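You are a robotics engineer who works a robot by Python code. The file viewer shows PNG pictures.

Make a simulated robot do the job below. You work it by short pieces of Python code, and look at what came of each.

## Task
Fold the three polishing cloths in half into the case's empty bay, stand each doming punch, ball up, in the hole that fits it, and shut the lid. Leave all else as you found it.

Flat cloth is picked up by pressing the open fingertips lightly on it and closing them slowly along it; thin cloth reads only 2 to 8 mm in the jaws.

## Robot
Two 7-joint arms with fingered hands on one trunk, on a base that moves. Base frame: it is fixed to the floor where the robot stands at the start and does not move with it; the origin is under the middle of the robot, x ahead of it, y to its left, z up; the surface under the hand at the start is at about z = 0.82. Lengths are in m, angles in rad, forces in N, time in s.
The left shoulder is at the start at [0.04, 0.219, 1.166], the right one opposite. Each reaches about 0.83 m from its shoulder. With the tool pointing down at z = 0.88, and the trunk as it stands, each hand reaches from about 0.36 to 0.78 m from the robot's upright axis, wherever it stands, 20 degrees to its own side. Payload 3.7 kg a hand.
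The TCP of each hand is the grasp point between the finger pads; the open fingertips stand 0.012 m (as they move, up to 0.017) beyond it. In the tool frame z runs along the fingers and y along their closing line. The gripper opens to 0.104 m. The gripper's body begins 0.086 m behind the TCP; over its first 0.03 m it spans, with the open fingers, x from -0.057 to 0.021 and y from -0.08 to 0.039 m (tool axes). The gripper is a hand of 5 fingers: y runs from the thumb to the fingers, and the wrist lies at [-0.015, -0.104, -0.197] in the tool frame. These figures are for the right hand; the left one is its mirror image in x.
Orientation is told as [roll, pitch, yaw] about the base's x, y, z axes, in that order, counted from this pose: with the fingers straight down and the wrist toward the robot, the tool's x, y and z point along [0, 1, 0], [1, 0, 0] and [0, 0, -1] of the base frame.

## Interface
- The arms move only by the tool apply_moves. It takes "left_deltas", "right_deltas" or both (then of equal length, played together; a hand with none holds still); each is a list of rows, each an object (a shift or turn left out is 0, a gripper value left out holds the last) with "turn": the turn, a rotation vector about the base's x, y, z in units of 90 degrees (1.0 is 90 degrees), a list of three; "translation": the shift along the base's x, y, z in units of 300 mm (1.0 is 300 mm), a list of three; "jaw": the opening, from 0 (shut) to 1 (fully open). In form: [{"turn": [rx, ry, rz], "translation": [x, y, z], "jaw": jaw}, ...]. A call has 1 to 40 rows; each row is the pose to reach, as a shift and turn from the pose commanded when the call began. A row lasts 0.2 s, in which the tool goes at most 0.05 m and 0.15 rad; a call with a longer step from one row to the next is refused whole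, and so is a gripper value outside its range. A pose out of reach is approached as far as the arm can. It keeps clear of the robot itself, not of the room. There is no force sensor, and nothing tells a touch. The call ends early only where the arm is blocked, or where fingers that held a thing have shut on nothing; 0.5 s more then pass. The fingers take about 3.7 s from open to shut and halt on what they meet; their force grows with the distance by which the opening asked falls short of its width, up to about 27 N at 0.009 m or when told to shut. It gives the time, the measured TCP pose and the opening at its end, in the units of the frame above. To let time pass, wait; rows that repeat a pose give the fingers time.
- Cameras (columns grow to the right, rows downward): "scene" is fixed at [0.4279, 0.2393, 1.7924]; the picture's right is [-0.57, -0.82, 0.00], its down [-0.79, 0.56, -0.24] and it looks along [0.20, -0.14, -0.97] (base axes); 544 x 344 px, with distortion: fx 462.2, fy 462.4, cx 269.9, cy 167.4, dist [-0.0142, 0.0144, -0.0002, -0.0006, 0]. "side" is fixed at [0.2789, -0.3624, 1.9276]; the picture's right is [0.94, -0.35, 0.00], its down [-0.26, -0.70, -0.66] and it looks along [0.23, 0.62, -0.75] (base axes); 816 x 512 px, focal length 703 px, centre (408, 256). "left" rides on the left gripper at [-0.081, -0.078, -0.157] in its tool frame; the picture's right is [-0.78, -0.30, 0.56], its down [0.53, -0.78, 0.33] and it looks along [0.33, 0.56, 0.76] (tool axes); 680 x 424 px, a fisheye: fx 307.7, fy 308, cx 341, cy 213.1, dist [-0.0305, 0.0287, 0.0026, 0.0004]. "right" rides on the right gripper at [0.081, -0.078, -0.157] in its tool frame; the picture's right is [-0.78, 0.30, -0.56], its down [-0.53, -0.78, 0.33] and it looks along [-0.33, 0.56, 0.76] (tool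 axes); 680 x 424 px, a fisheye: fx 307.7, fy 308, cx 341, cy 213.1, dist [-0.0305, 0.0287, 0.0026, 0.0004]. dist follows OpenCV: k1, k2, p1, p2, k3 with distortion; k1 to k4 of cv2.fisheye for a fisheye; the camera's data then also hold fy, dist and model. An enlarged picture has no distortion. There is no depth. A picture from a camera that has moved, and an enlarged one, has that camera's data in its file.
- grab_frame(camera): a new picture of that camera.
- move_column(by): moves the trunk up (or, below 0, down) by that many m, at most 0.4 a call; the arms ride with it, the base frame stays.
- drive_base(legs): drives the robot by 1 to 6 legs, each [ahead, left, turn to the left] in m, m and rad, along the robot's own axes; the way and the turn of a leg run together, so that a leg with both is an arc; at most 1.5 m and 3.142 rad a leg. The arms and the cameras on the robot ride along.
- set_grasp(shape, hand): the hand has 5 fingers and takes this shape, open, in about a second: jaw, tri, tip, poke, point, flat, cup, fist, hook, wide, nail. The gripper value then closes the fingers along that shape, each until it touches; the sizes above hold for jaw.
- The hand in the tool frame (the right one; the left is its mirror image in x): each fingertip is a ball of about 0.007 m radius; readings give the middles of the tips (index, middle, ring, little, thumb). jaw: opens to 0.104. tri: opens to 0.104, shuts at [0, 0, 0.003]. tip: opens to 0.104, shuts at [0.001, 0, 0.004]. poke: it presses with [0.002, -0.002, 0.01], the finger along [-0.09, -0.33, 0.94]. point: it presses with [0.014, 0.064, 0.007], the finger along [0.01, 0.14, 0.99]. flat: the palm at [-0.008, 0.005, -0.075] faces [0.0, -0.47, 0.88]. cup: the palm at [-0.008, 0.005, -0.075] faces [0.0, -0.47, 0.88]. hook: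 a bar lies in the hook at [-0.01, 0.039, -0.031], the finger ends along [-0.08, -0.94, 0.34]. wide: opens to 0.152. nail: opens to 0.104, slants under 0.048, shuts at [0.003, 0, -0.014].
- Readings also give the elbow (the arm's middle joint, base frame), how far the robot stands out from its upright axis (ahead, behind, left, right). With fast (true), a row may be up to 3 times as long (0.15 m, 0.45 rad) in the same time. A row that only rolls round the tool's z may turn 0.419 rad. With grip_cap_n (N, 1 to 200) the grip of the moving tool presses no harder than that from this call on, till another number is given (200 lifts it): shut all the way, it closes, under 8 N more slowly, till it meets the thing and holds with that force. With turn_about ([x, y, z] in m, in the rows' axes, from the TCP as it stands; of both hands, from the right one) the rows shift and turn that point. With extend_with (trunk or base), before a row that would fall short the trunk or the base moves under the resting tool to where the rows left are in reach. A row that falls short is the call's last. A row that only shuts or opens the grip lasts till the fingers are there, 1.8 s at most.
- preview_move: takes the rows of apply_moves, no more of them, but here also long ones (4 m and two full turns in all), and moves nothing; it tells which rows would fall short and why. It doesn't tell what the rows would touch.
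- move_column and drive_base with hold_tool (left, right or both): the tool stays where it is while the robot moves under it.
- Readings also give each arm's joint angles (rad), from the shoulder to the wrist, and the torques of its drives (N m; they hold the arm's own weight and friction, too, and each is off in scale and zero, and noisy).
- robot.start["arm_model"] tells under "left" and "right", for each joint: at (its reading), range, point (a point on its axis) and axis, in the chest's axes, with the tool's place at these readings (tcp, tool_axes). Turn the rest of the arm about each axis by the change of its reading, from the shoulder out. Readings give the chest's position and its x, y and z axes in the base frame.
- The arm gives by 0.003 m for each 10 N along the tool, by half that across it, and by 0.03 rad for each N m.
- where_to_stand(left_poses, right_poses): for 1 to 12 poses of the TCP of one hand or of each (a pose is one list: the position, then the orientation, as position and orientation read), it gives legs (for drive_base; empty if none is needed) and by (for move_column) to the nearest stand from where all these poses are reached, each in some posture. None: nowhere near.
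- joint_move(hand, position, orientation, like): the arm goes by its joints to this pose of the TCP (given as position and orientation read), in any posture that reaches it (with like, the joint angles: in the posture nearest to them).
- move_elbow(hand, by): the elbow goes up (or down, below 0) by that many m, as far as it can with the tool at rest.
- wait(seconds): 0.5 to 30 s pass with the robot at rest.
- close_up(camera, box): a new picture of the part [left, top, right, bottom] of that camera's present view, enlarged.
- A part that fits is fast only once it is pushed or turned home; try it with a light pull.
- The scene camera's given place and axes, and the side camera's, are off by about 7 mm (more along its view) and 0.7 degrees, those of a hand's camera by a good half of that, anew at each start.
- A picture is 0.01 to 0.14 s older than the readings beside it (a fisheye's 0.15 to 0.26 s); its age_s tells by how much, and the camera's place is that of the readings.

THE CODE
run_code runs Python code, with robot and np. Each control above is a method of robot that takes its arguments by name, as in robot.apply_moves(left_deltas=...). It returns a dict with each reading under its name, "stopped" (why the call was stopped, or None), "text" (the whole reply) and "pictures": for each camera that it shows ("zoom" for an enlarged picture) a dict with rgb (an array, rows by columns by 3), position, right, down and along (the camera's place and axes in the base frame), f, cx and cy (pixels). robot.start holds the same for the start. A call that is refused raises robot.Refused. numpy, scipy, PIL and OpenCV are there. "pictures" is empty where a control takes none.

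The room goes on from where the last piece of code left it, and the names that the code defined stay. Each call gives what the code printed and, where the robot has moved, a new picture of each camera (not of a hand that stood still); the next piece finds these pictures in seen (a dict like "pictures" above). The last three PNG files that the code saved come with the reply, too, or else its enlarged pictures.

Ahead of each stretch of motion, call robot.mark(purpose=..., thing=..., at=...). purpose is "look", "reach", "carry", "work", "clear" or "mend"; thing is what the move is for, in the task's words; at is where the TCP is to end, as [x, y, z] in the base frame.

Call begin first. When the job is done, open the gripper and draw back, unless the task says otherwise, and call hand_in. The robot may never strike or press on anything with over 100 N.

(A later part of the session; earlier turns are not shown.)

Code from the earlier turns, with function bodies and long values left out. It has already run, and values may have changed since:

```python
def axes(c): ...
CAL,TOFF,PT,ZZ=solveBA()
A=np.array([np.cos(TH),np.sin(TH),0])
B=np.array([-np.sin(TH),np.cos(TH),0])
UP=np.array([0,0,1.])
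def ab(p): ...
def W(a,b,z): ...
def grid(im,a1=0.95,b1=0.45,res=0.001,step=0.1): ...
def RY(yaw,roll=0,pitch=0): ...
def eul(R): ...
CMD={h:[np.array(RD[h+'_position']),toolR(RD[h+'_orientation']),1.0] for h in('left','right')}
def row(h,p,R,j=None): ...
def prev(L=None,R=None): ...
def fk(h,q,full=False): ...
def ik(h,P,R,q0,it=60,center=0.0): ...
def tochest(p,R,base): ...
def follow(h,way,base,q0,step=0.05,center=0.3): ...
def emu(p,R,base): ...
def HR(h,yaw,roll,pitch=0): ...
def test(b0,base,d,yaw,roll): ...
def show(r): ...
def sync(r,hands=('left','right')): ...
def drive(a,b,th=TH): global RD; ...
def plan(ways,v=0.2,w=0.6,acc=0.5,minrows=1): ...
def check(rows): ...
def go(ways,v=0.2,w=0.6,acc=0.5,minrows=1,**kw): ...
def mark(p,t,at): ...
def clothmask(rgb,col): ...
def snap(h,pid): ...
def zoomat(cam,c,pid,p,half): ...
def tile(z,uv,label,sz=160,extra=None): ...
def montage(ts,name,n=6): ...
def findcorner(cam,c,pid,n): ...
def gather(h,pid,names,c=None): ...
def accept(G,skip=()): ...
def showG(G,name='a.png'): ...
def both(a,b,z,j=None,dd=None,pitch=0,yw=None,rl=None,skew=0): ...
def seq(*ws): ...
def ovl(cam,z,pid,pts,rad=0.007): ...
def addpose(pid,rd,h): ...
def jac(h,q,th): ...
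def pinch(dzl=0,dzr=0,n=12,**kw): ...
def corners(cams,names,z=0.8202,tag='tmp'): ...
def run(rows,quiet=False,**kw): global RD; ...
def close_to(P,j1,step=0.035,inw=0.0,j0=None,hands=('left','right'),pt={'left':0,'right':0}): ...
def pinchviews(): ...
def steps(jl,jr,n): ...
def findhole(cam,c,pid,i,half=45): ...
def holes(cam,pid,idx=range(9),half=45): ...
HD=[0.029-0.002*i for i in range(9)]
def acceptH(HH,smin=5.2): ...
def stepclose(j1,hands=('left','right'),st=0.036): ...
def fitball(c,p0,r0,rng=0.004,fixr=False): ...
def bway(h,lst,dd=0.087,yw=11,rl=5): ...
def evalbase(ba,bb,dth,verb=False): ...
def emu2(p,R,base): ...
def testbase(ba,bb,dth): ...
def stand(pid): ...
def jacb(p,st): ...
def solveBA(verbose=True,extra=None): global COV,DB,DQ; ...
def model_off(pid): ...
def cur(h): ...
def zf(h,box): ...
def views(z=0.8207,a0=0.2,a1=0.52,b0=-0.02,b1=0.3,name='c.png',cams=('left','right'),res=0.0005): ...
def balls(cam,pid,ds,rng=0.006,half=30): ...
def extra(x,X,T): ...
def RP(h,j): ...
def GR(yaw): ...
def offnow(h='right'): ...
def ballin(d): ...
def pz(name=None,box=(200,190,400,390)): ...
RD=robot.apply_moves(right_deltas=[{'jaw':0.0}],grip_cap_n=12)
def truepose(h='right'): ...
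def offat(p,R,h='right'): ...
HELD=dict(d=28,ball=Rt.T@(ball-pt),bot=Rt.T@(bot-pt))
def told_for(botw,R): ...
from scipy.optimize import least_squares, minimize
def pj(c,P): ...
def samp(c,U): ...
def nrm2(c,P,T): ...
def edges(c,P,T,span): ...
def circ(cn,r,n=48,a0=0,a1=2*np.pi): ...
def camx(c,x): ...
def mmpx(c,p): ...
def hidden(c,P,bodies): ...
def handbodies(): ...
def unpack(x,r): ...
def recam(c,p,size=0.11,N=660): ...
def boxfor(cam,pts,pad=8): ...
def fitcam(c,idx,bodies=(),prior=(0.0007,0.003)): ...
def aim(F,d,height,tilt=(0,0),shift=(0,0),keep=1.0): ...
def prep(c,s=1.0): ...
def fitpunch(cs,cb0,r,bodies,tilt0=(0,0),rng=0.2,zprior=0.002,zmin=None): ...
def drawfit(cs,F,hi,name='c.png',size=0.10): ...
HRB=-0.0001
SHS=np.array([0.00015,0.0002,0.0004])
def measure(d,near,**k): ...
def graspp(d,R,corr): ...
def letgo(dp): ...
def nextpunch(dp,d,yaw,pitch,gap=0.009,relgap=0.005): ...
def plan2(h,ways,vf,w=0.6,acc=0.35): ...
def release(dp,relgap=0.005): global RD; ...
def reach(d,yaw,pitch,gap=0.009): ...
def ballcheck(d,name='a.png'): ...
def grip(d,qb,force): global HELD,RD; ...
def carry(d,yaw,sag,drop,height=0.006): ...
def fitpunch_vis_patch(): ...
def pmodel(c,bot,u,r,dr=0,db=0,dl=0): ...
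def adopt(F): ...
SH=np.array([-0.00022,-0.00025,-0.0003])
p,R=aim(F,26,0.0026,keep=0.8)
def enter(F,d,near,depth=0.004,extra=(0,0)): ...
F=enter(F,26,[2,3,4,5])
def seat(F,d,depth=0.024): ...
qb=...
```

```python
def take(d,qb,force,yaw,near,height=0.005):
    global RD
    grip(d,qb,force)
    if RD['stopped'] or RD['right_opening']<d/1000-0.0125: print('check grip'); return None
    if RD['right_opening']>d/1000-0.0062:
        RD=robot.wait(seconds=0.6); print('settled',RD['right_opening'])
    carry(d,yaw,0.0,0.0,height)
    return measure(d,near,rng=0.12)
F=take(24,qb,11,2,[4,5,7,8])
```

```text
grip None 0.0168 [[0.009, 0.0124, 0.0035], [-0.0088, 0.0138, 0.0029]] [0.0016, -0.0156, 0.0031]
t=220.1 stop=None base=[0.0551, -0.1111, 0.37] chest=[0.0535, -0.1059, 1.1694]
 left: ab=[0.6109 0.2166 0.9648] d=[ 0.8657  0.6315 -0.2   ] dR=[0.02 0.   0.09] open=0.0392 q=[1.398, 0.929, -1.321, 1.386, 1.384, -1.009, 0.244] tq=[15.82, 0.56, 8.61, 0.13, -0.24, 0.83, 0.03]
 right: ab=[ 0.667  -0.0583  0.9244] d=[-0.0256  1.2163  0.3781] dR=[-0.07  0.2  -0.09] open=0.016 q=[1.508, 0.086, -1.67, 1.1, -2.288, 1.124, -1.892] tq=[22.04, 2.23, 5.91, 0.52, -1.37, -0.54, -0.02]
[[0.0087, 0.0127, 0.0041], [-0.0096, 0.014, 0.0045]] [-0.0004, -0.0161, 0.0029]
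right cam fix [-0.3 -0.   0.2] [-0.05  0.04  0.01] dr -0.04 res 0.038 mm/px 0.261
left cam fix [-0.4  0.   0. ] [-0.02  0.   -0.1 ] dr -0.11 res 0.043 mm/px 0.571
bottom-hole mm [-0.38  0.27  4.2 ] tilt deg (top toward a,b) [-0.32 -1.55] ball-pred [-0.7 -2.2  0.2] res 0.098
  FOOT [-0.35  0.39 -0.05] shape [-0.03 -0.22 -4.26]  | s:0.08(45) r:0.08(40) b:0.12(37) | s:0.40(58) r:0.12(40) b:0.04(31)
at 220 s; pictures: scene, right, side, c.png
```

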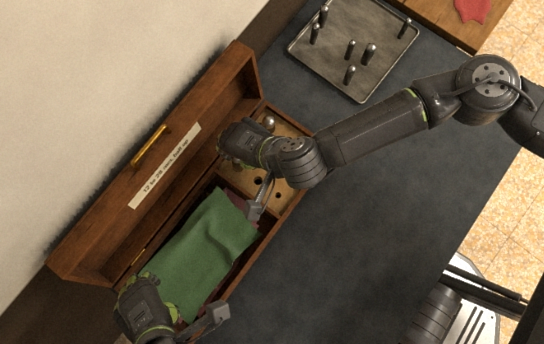

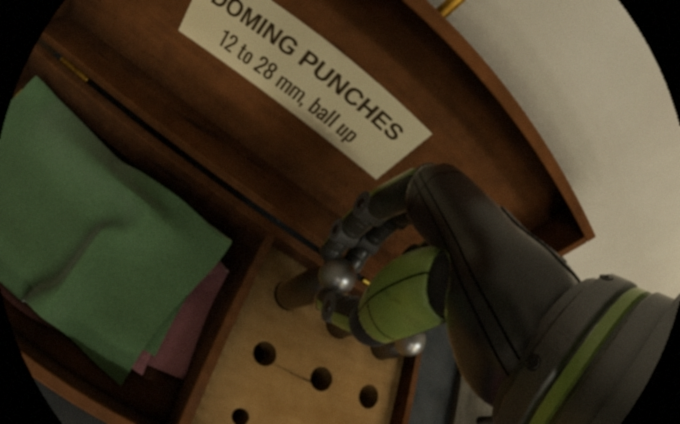

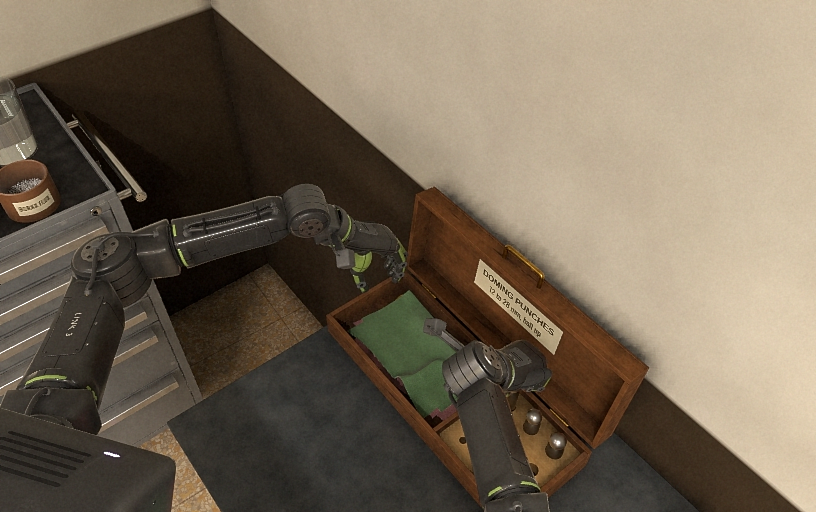

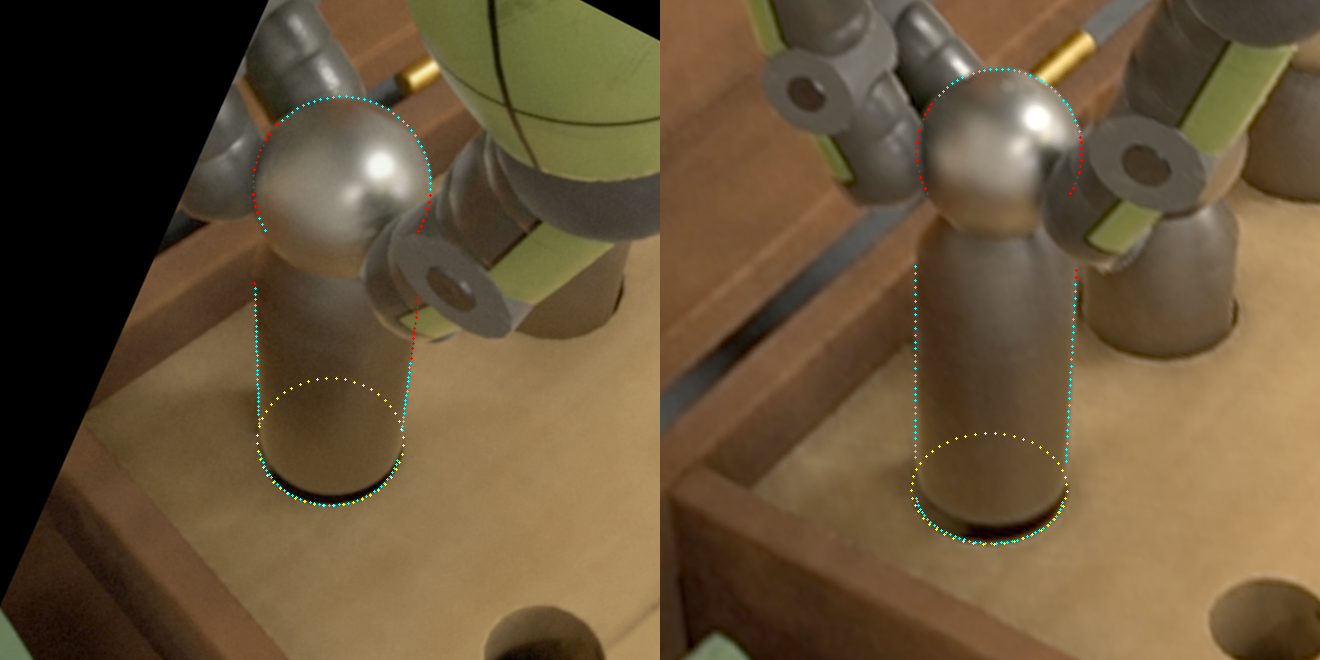

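```python
def edges(c,P,T,span,avoid=None):
    U=pj(c,P); n,t=nrm2(c,P,T); s=np.arange(-span-1,span+1.01,0.5)
    I=sum(samp(c,U[:,None]+s[None,:,None]*n[:,None]+k*t[:,None]) for k in(-1.5,0,1.5))/3
    G=np.linalg.norm(I[:,4:]-I[:,:-4],axis=2)/2; s=s[2:-2]; Gm=G; bad=np.zeros(G.shape,bool)
    if avoid is not None:
        Hp,rad=avoid; Q=U[:,None]+s[None,:,None]*n[:,None]; bad=np.min(np.linalg.norm(Q[:,:,None]-Hp[None,None],axis=3),axis=2)<rad; Gm=G*~bad
    i=np.argmax(Gm*np.exp(-0.5*(s/(span*0.8))**2),1); ar=np.arange(len(i))
    for _ in range(3):
        i=np.clip(i,1,len(s)-2); i=i+(G[ar,i+1]>G[ar,i])*1-((G[ar,i-1]>G[ar,i])&(G[ar,i+1]<=G[ar,i]))*1
    i=np.clip(i,1,len(s)-2); a,b_,d_=G[ar,i-1],G[ar,i],G[ar,i+1]; o=s[i]+0.5*np.clip(0.5*(a-d_)/np.minimum(a-2*b_+d_,-1e-6),-1,1)
    H,Wd=c['rgb'].shape[:2]; ok=(U[:,0]>3)&(U[:,0]<Wd-4)&(U[:,1]>3)&(U[:,1]<H-4)&~bad[ar,i]
    return U+o[:,None]*n,n,np.clip((b_-1.0)/5,0,1)*ok
def fitpunch(cs,cb0,r,bodies,tilt0=(0,0),rng=0.2,zprior=0.002,zmin=None):
    x=np.r_[cb0,tilt0,SH]; ms=[mmpx(c,cb0-UP*0.04) for c in cs]; hi=int(round((28-2000*r)/2))
    HP=[pj(c,circ(PT[f'h{hi}'],HD[hi]/2+HRB,200)[0]) for c in cs]
    mod=lambda c,x:pmodel(c,*unpack(x,r),r,*x[5:])
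    def vis(c,x):
        P,T,K=mod(c,x); k=~hidden(c,P,bodies); k&=~((K!='b')&hidden(c,P,[(x[:3],x[:3],r+0.0005)]))
        if zmin is not None: k&=P[:,2]>zmin
        return k
    ks=[vis(c,x) for c in cs]
    def score(x,kinds,dr):
        tot=0
        for c,k,m,hp in zip(cs,ks,ms,HP):
            P,T,K=mod(c,x); kk=k&np.isin(K,kinds)
            if kk.sum()<3: continue
            U=pj(c,P[kk]); n,t=nrm2(c,P[kk],T[kk]); e=np.sqrt(np.minimum(np.linalg.norm(samp(c,U+n*dr/m)-samp(c,U-n*dr/m),axis=1),30))
            if 'r' in kinds: e=np.where(np.min(np.linalg.norm(U[:,None]-hp[None,::2],axis=2),1)<0.8/m,np.minimum(e,3.0),e)
            tot+=e.mean()
        return tot
    g=np.arange(-0.003,0.0031,0.00075)
    x=max((x+np.r_[a*A+b*B+z*UP,np.zeros(5)] for a in g for b in g for z in np.arange(-0.003,0.0031,0.001)),key=lambda y:score(y,['b'],0.4))
    def refine(x,spans,kinds):
        for span in spans:
            E=[]
            for c,m,hp in zip(cs,ms,HP):
                P,T,K=mod(c,x); F,n,w=edges(c,P,T,max(span/m,2.5),(hp,0.55/m)); E.append((F,n,w*vis(c,x)*np.isin(K,kinds),K))
            raw=lambda y:np.concatenate([w*np.sum((pj(c,mod(c,y)[0])-F)*n,1)*m/0.15 for c,m,(F,n,w,K) in zip(cs,ms,E)])
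            def f(y):
                e=raw(y); return np.r_[0.5*np.sign(e)*np.sqrt(np.log1p(e*e)),(y[2]-cb0[2])/zprior,(y[5:]-SH)/SHS,(y[3:5]-x[3:5])/0.2]
            x=least_squares(f,x,x_scale=[0.001]*3+[0.02]*2+[0.001]*3).x
        return x,E,raw(x)
    x,E,e=refine(x,(1.0,0.8),['b'])
    g=np.arange(-rng,rng+1e-6,0.01)
    x=max((x+np.r_[0,0,0,a,b,0,0,0] for a in g for b in g),key=lambda y:score(y,['s','r'],0.5))
    x,E,e=refine(x,(1.4,1.0,0.8,0.8),['b','s','r'])
    b,u=unpack(x,r); ww=np.concatenate([e_[2] for e_ in E])
    return dict(x=x[:5],sh=x[5:],bot=b,u=u,ball=x[:3],res=np.median(np.abs(e[ww>0.3]))*0.15,E=E,r=r,fun=e)
SH=np.array([-0.0002,-0.00018,-0.0002])
F=measure(24,[4,5,7,8],rng=0.06)
F=measure(24,[4,5],rng=0.06)
```

```text
right cam fix [-0.3 -0.   0.2] [-0.05  0.04  0.01] dr -0.04 res 0.039 mm/px 0.261
left cam fix [-0.4  0.   0. ] [-0.02  0.   -0.1 ] dr -0.11 res 0.045 mm/px 0.571
bottom-hole mm [-1.09  0.6   4.63] tilt deg (top toward a,b) [ 0.05 -1.32] ball-pred [-1.  -1.6  0.6] res 0.093
  FOOT [-1.09  0.6   4.69] shape [-0.23 -0.14  0.06]  | s:0.11(43) r:0.03(37) b:0.12(39) | s:0.22(56) r:0.11(38) b:0.05(31)
right cam fix [-0.3 -0.1  0. ] [-0.05  0.03  0.01] dr -0.06 res 0.031 mm/px 0.205
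left cam fix [-0.2 -0.1 -0. ] [-0.04  0.02 -0.06] dr -0.02 res 0.052 mm/px 0.245
bottom-hole mm [-0.94  0.44  4.44] tilt deg (top toward a,b) [-0.01 -1.32] ball-pred [-0.9 -1.8  0.5] res 0.06
  FOOT [-0.94  0.43  4.5 ] shape [-0.14 -0.14  0.06]  | s:0.07(44) r:0.02(37) b:0.09(39) | s:0.18(57) r:0.02(36) b:0.07(31)
at 220 s; pictures: c.png
```

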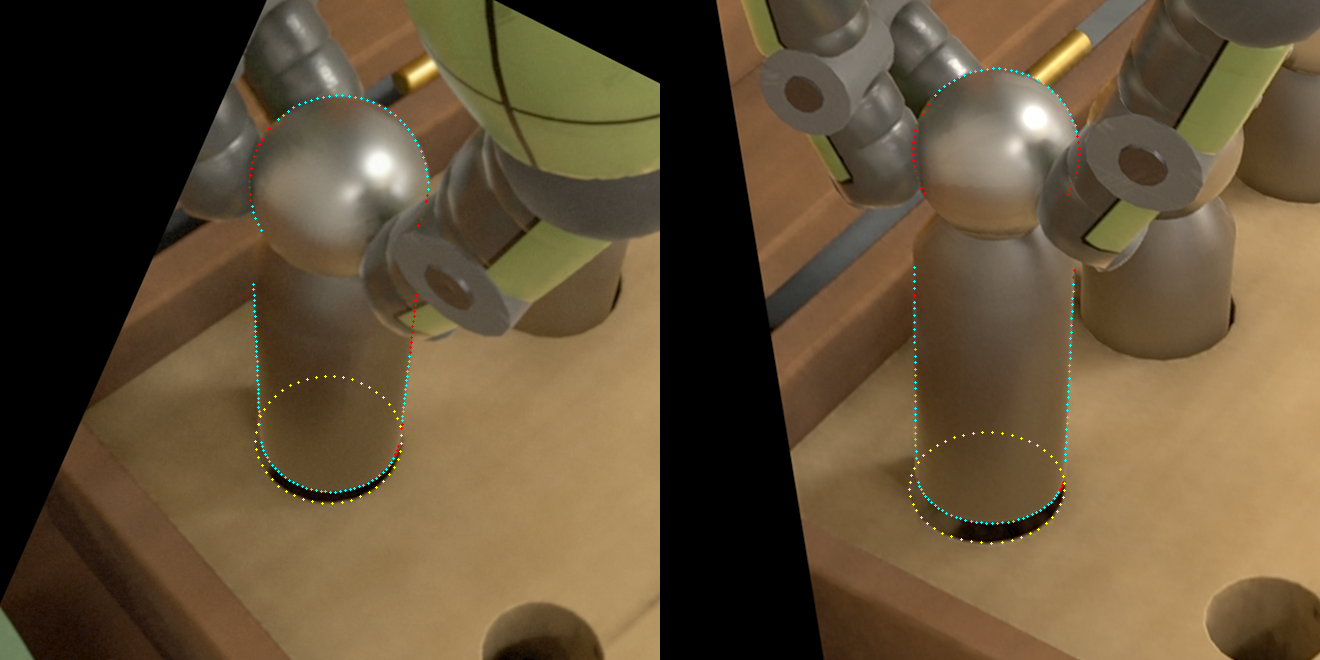

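```python
F=enter(F,24,[4,5])
```

```text
t=221.6 stop=None base=[0.0551, -0.1111, 0.37] chest=[0.0536, -0.1059, 1.1694]
 left: ab=[0.6108 0.2165 0.9648] d=[ 0.8352  0.5363 -0.2   ] dR=[0.02 0.   0.09] open=0.0392 q=[1.398, 0.929, -1.321, 1.386, 1.384, -1.009, 0.244] tq=[15.84, 0.74, 8.66, 0.21, -0.24, 0.85, 0.0]
 right: ab=[ 0.6674 -0.0591  0.9164] d=[-0.608   0.8009  0.874 ] dR=[-0.11  0.31 -0.09] open=0.016 q=[1.496, 0.086, -1.677, 1.093, -2.299, 1.112, -1.885] tq=[22.18, 1.03, 6.05, -0.1, -1.44, -0.42, -0.01]
[[0.0087, 0.0127, 0.0041], [-0.0096, 0.014, 0.0045]] [-0.0004, -0.0161, 0.0029]
right cam fix [-0.1 -0.6  0.2] [-0.16 -0.05 -0.01] dr -0.05 res 0.025 mm/px 0.201
left cam fix [-0.2 -0.1 -0. ] [-0.03  0.02 -0.06] dr -0.03 res 0.051 mm/px 0.242
bottom-hole mm [-0.27 -0.1  -3.8 ] tilt deg (top toward a,b) [ 0.17 -2.55] ball-pred [ 0.5 -1.  -0.3] res 0.092
  FOOT [-0.27 -0.09 -4.  ] shape [-0.15 -0.06 -0.2 ]  | s:0.07(33) b:0.11(39) | s:0.16(49) b:0.07(30)
at 222 s; pictures: scene, right, side, c.png
```

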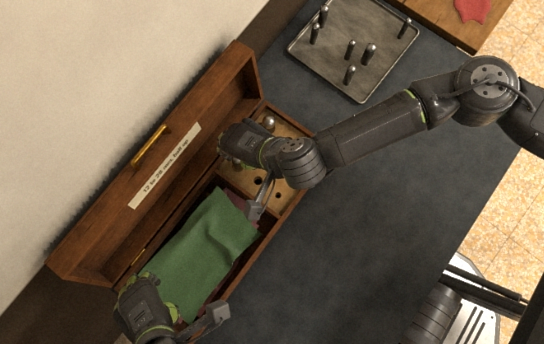

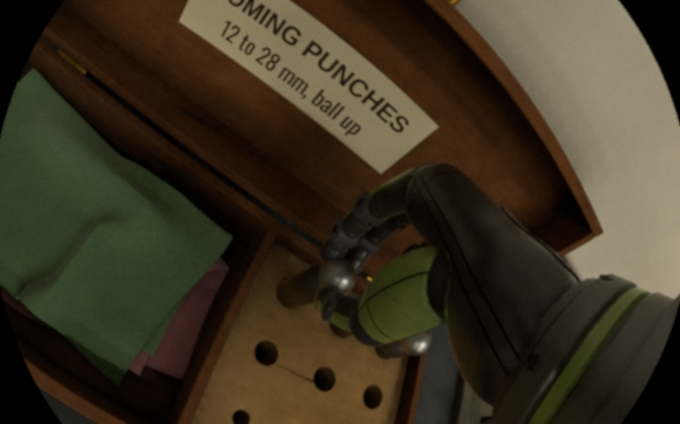

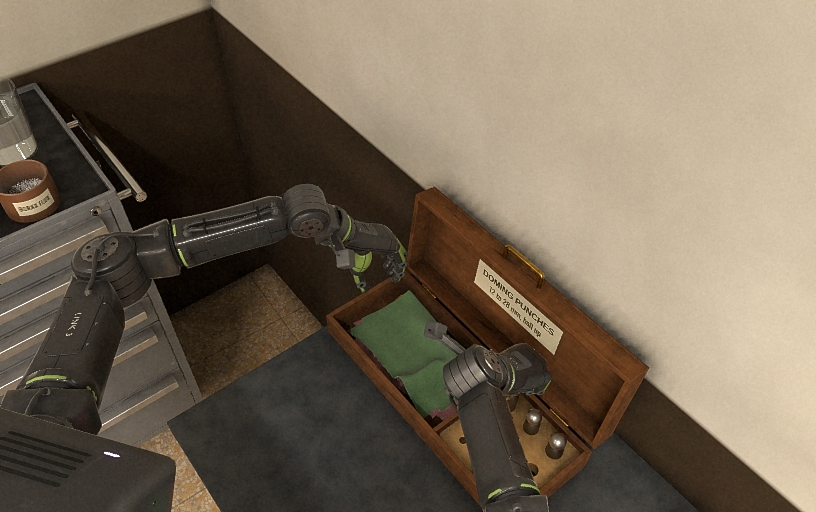

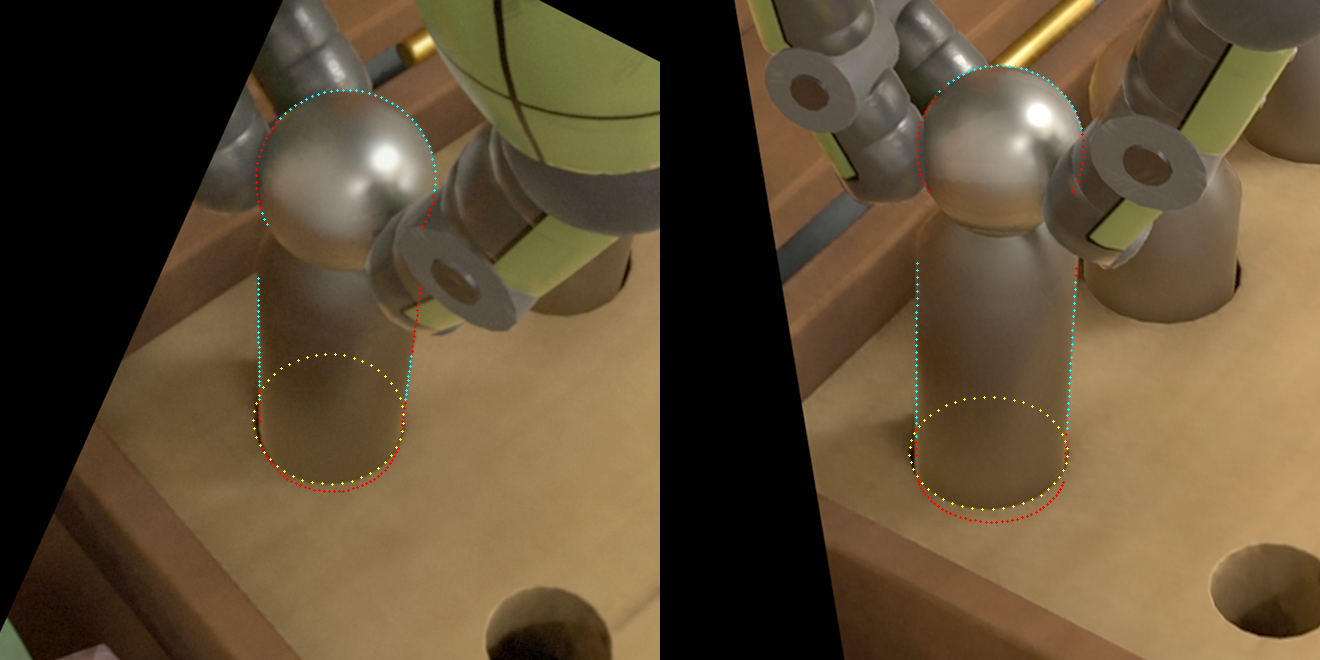

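```python
def seat(F,d,depth=0.024):
    p=CMD['right'][0]; bo=ab(F['ball']-PT[f'h{(28-d)//2}']); l=W(-bo[0],-bo[1],0)*0.75; dz=depth+F['err'][2]
    go({'right':[(p+l*0.8-UP*dz*0.35,None,None),(p+l-UP*dz,None,None)]},v=0.03,quiet=True); print('seat',RD['stopped'],RD['right_opening'],((ab(RD['right_position'])-ab(CMD['right'][0]))*1000).round(1),RD['right_joint torques'][0])
CORR=W(0.0007,-0.0006,-0.0006)
seat(F,24)
if not RD['stopped']:
    release(24)
    reach(22,-16,-6); GP=-6; qb=ballcheck(22)
```

```text
seat None 0.016 [-0.3  0.8  0.5] 21.6
released None 0.03
t=229.0 stop=None base=[0.0551, -0.1111, 0.37] chest=[0.0532, -0.1083, 1.1732]
 left: ab=[0.6103 0.2156 0.9651] d=[ 0.3391 -0.3547  0.1   ] dR=[0.07 0.01 0.09] open=0.0392 q=[1.389, 0.927, -1.323, 1.379, 1.384, -1.0, 0.239] tq=[15.91, 0.49, 8.63, 0.16, -0.24, 0.85, 0.03]
 right: ab=[ 0.5958 -0.4369  0.8906] d=[-0.3303  0.6193  0.9525] dR=[ 0.12 -0.07 -0.13] open=0.03 q=[1.457, 1.075, -1.735, 1.752, -2.433, 1.023, -1.798] tq=[15.0, 2.68, 6.62, 0.52, -0.99, -0.27, 0.07]
[[0.0093, 0.0214, 0.0041], [-0.0084, 0.0215, 0.0045]] [-0.0001, -0.0236, 0.0028]
ball vs map [ 1.  -0.3  0. ] in tool [-0.2  1.4  3.5] want [0.  0.7 3. ] s 4.1
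at 229 s; pictures: scene, right, side, a.png
```

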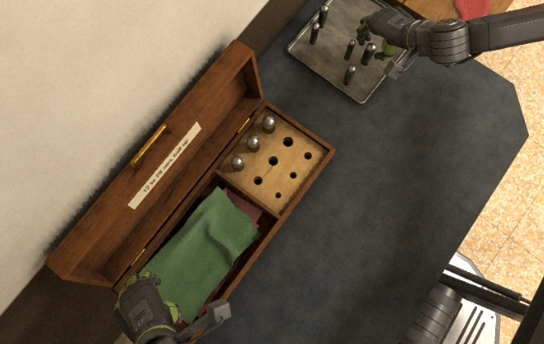

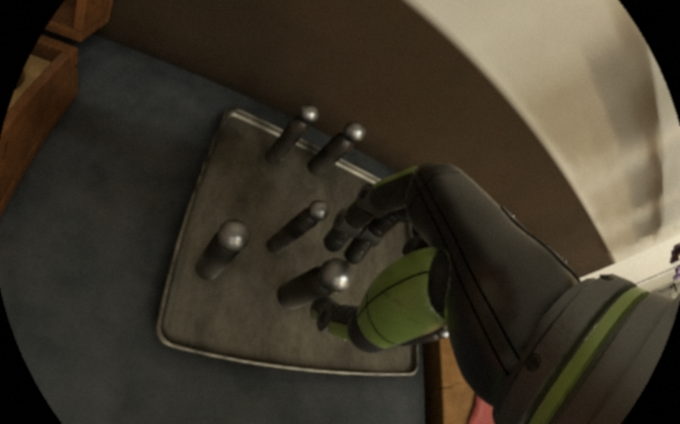

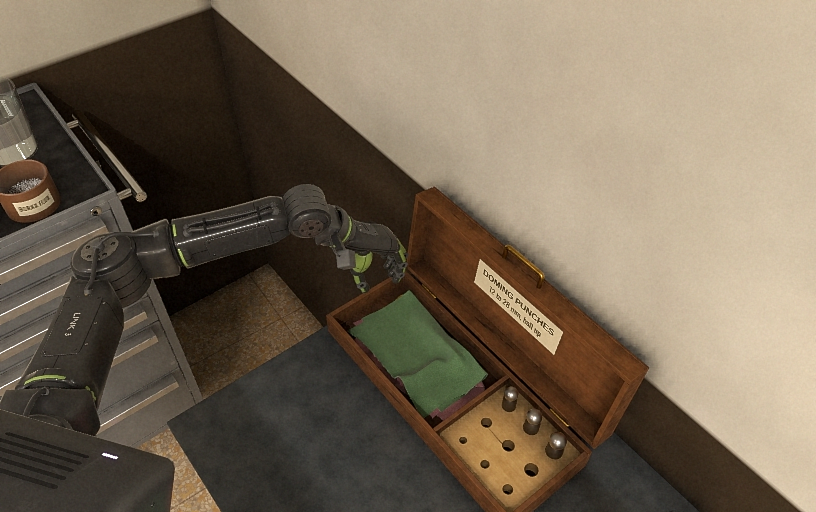

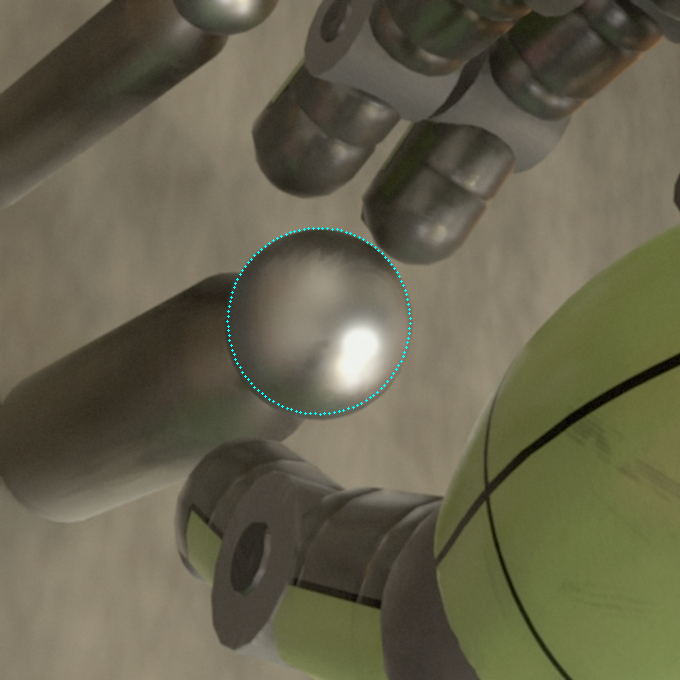

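```python
F=take(22,qb,10,-2,[4,6])
```

```text
grip None 0.014 [[0.0095, 0.0127, 0.0033], [-0.0091, 0.0131, 0.0035]] [-0.0001, -0.016, 0.003]
t=234.9 stop=None base=[0.0551, -0.1111, 0.37] chest=[0.0535, -0.1066, 1.1716]
 left: ab=[0.6104 0.2166 0.965 ] d=[0.4238 0.5633 0.    ] dR=[0.02 0.   0.09] open=0.0392 q=[1.393, 0.929, -1.321, 1.382, 1.384, -1.004, 0.241] tq=[15.8, 0.45, 8.61, 0.12, -0.24, 0.85, 0.03]
 right: ab=[ 0.6164 -0.1641  0.9261] d=[-0.1489  0.8931  0.8193] dR=[ 0.17  0.03 -0.31] open=0.0144 q=[1.52, 0.452, -1.689, 1.599, -2.374, 1.244, -1.709] tq=[20.16, 2.29, 7.24, 0.67, -1.5, -0.38, -0.01]
[[0.0085, 0.0118, 0.0039], [-0.0091, 0.0131, 0.0035]] [-0.0008, -0.0146, 0.0032]
right cam fix [-0.3  0.2  0.2] [0.01 0.05 0.04] dr -0.05 res 0.05 mm/px 0.193
left cam fix [-0.3 -0.1 -0. ] [-0.    0.02 -0.11] dr -0.06 res 0.049 mm/px 0.324
bottom-hole mm [-0.64  1.49  5.15] tilt deg (top toward a,b) [-0.36 -0.87] ball-pred [-1.2 -0.3  0.7] res 0.07
  FOOT [-0.64  1.49  4.81] shape [-0.18 -0.15 -0.34]  | s:0.05(45) r:0.03(34) b:0.12(34) | s:0.14(59) r:0.06(37) b:0.04(25)
at 235 s; pictures: scene, right, side, c.png
```

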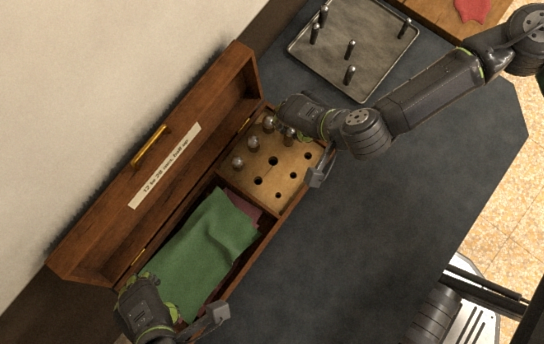

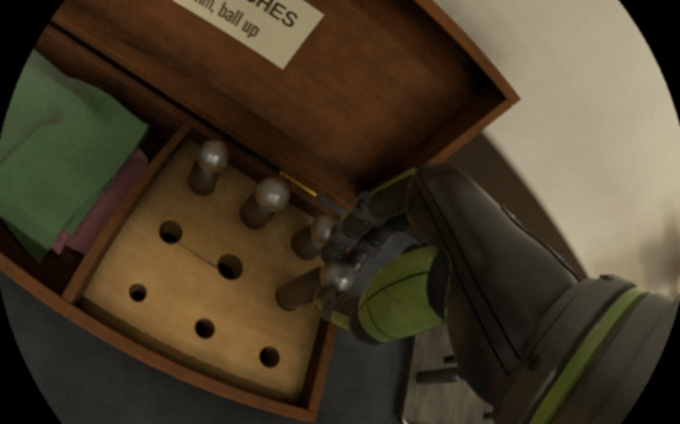

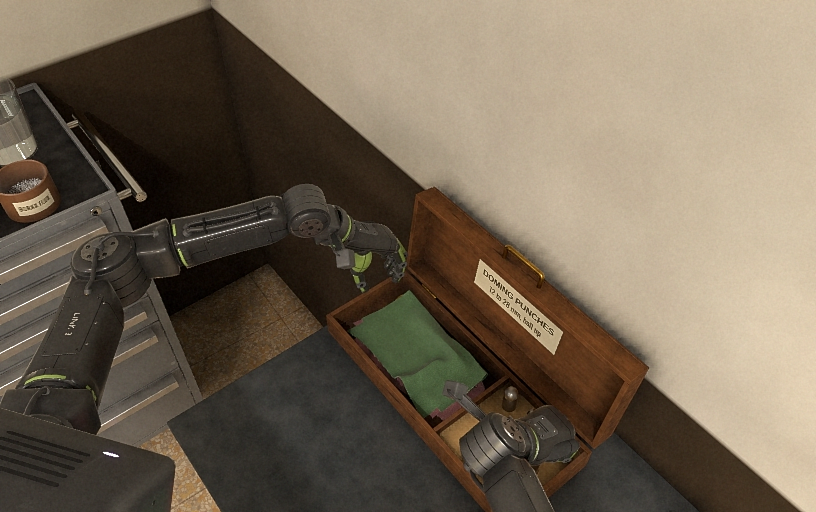

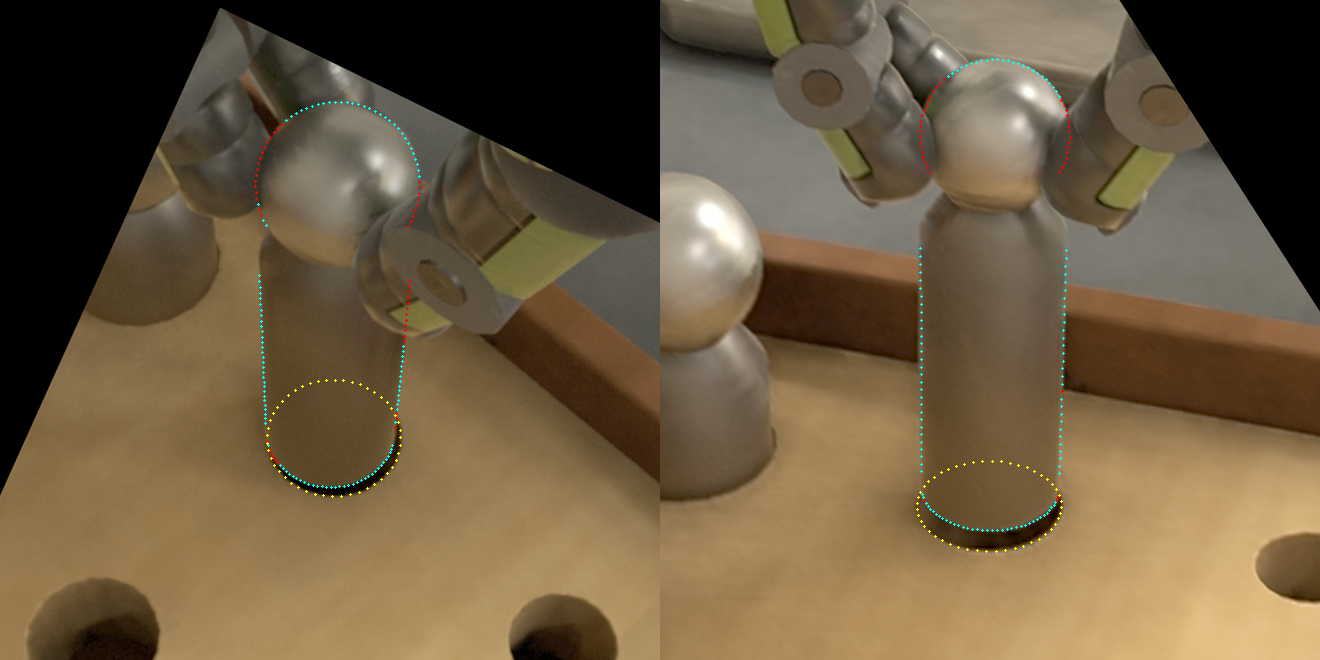

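```python
LOG=[]
def footcam(F):
    c=F['cs'][0]; return axes(c)@(F['bot']-c['position'])
def enter2(F,d,near,extra):
    fc=footcam(F); e0=F['err'].copy(); p0=CMD['right'][0].copy()
    G=enter(F,d,near,extra=extra); c=G['cs'][0]; free=ab(c['position']+axes(c).T@fc-PT[f'h{(28-d)//2}'])
    cm=ab(CMD['right'][0]-p0); print('foot if rigid',(free*1000).round(2),'surplus over the command',((free-e0-cm)*1000).round(2)); LOG.append((d,cm,free-e0-cm))
    G['free']=free; return G
F=enter2(F,22,[4,6],(0,0.0011))
```

```text
t=236.4 stop=None base=[0.0551, -0.1111, 0.37] chest=[0.0535, -0.1065, 1.1716]
 left: ab=[0.6105 0.2165 0.9649] d=[ 0.519   0.5328 -0.1   ] dR=[0.02 0.   0.09] open=0.0392 q=[1.393, 0.929, -1.321, 1.382, 1.384, -1.004, 0.241] tq=[15.83, 0.82, 8.57, 0.18, -0.23, 0.85, 0.02]
 right: ab=[ 0.6166 -0.1647  0.9178] d=[-0.6589  0.7186  1.3245] dR=[ 0.17  0.03 -0.2 ] open=0.0144 q=[1.506, 0.452, -1.698, 1.593, -2.389, 1.234, -1.702] tq=[19.45, 2.57, 6.81, 0.99, -1.63, -0.33, 0.05]
[[0.0101, 0.0118, 0.0034], [-0.0091, 0.0131, 0.0035]] [-0.0011, -0.015, 0.0027]
right cam fix [-0.  -0.3  0.8] [-0.08 -0.09  0.02] dr -0.04 res 0.043 mm/px 0.189
left cam fix [-0.3 -0.1 -0. ] [-0.    0.01 -0.11] dr -0.06 res 0.057 mm/px 0.337
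bottom-hole mm [ 0.18 -1.01 -2.01] tilt deg (top toward a,b) [-0.49  0.08] ball-pred [ 0.6 -0.9  1.1] res 0.094
  FOOT [ 0.19 -1.01 -2.21] shape [-0.2 -0.2 -0.2]  | s:0.05(37) b:0.13(35) | s:0.21(55) b:0.04(28)
foot if rigid [ 0.15 -0.03 -2.64] surplus over the command [ 0.15 -1.13  1.36]
at 236 s; pictures: scene, right, side, c.png
```

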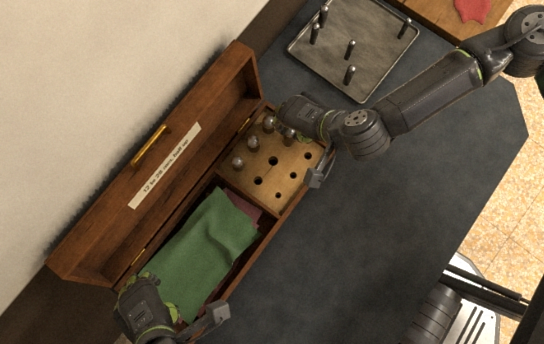

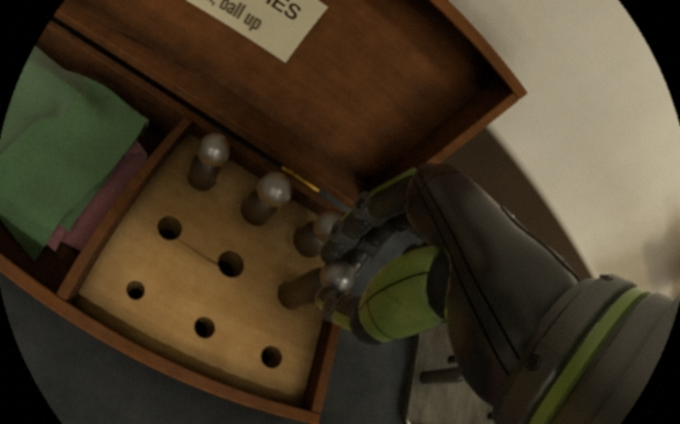

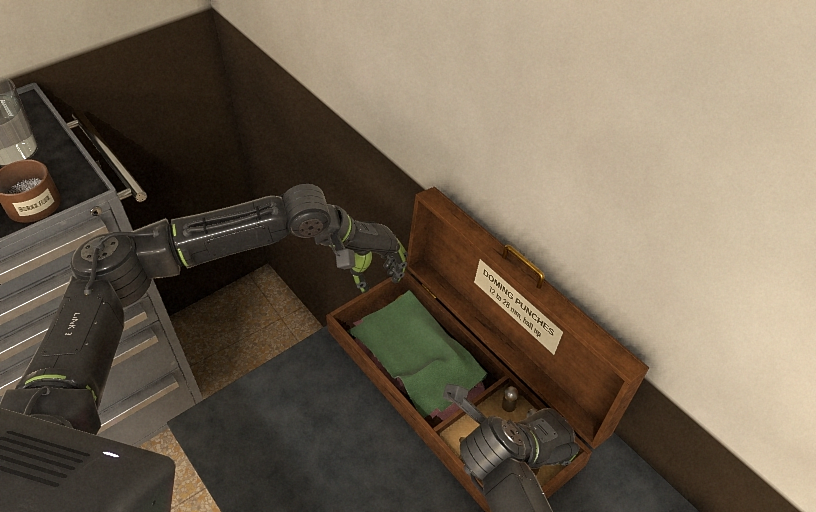

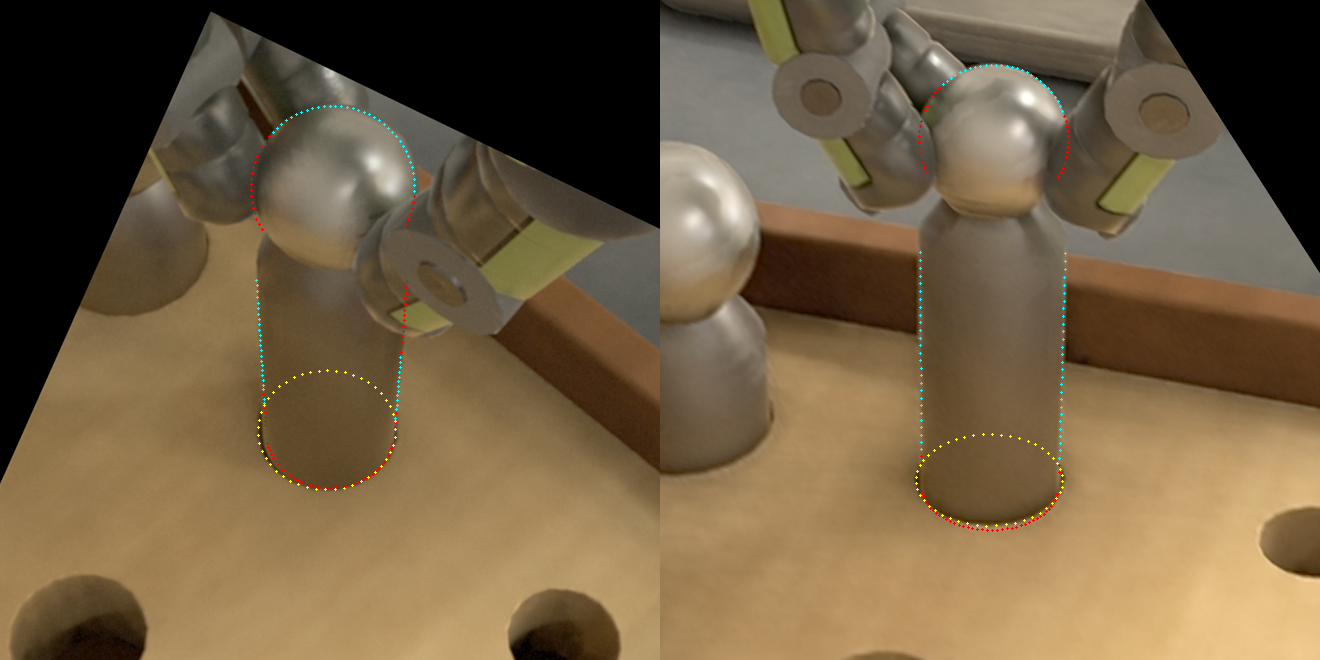

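```python
def ballin(d):
    s=d/2000+0.007; return np.array([-0.001,(s-np.sqrt(s*s-0.009**2))/2-0.0004,0.0033])
seat(F,22,depth=0.0235)
if not RD['stopped'] and RD['right_opening']>0.012:
    release(22)
    reach(20,-10,-9,gap=0.008); GP=-9; qb=ballcheck(20)
```

```text
seat None 0.0144 [-0.4  0.8  0.8] 18.98
released None 0.028
t=243.8 stop=None base=[0.0551, -0.1111, 0.37] chest=[0.0537, -0.1078, 1.1717]
 left: ab=[0.6106 0.2156 0.9653] d=[ 0.6247 -0.4464  0.3   ] dR=[0.07 0.01 0.09] open=0.0392 q=[1.393, 0.929, -1.321, 1.382, 1.384, -1.004, 0.241] tq=[15.74, 0.44, 8.65, 0.08, -0.24, 0.85, 0.01]
 right: ab=[ 0.7308 -0.4515  0.8907] d=[-0.2349  0.3805  0.491 ] dR=[-0.    0.    0.28] open=0.028 q=[1.424, 0.761, -1.662, 1.061, -2.162, 0.712, -2.285] tq=[19.48, 3.76, 5.62, 0.28, -0.69, -0.58, 0.07]
[[0.0092, 0.0212, 0.0037], [-0.008, 0.0211, 0.0032]] [-0.001, -0.022, 0.0028]
ball vs map [ 0.2 -0.4  0. ] in tool [-1.3  0.6  3.2] want [-1.   0.9  3.3] s 3.9
at 244 s; pictures: scene, right, side, a.png
```

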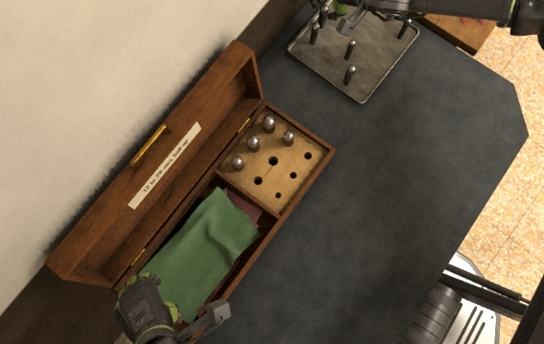

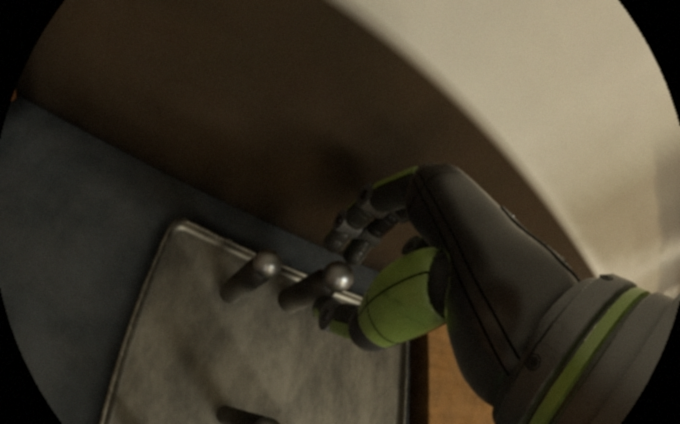

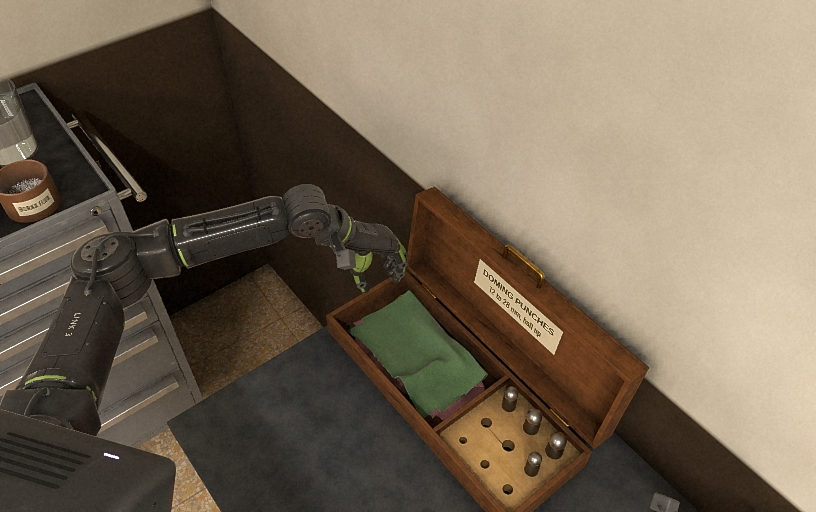

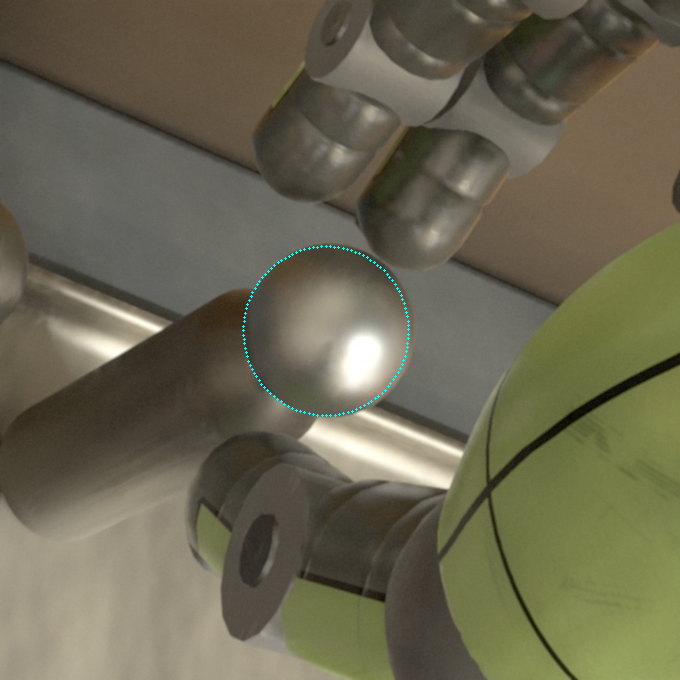

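```python
F=take(20,qb,9,0,[5,7])
```

```text
grip None 0.0128 [[0.008, 0.0106, 0.0042], [-0.009, 0.0124, 0.0038]] [-0.0002, -0.0153, 0.0036]
t=250.0 stop=None base=[0.0551, -0.1111, 0.37] chest=[0.0533, -0.1065, 1.1732]
 left: ab=[0.6107 0.2164 0.965 ] d=[0.6788 0.3764 0.    ] dR=[0.02 0.   0.09] open=0.0392 q=[1.391, 0.929, -1.323, 1.384, 1.382, -1.0, 0.243] tq=[15.67, 1.16, 8.64, 0.14, -0.23, 0.86, -0.01]
 right: ab=[ 0.6165 -0.1099  0.9266] d=[-0.282   1.3625  0.6695] dR=[ 0.12 -0.38 -0.1 ] open=0.0132 q=[1.511, 0.316, -1.707, 1.539, -2.445, 1.258, -1.649] tq=[19.74, 1.33, 6.7, 0.09, -1.61, -0.36, 0.04]
[[0.0078, 0.0107, 0.0033], [-0.0094, 0.0124, 0.0028]] [-0.0012, -0.0148, 0.002]
right cam fix [-0.4 -0.5  0.5] [-0.15 -0.02 -0.01] dr -0.04 res 0.046 mm/px 0.19
left cam fix [-0.3 -0.2 -0.1] [ 0.    0.03 -0.09] dr -0.09 res 0.062 mm/px 0.399
bottom-hole mm [1.04 0.07 5.54] tilt deg (top toward a,b) [-1.62 -1.16] ball-pred [-0.7 -2.2  1.2] res 0.053
  FOOT [1.05 0.08 5.33] shape [-0.16 -0.07 -0.21]  | s:0.07(46) r:0.02(36) b:0.09(38) | s:0.15(59) r:0.03(32) b:0.07(27)
at 250 s; pictures: scene, right, side, c.png
```

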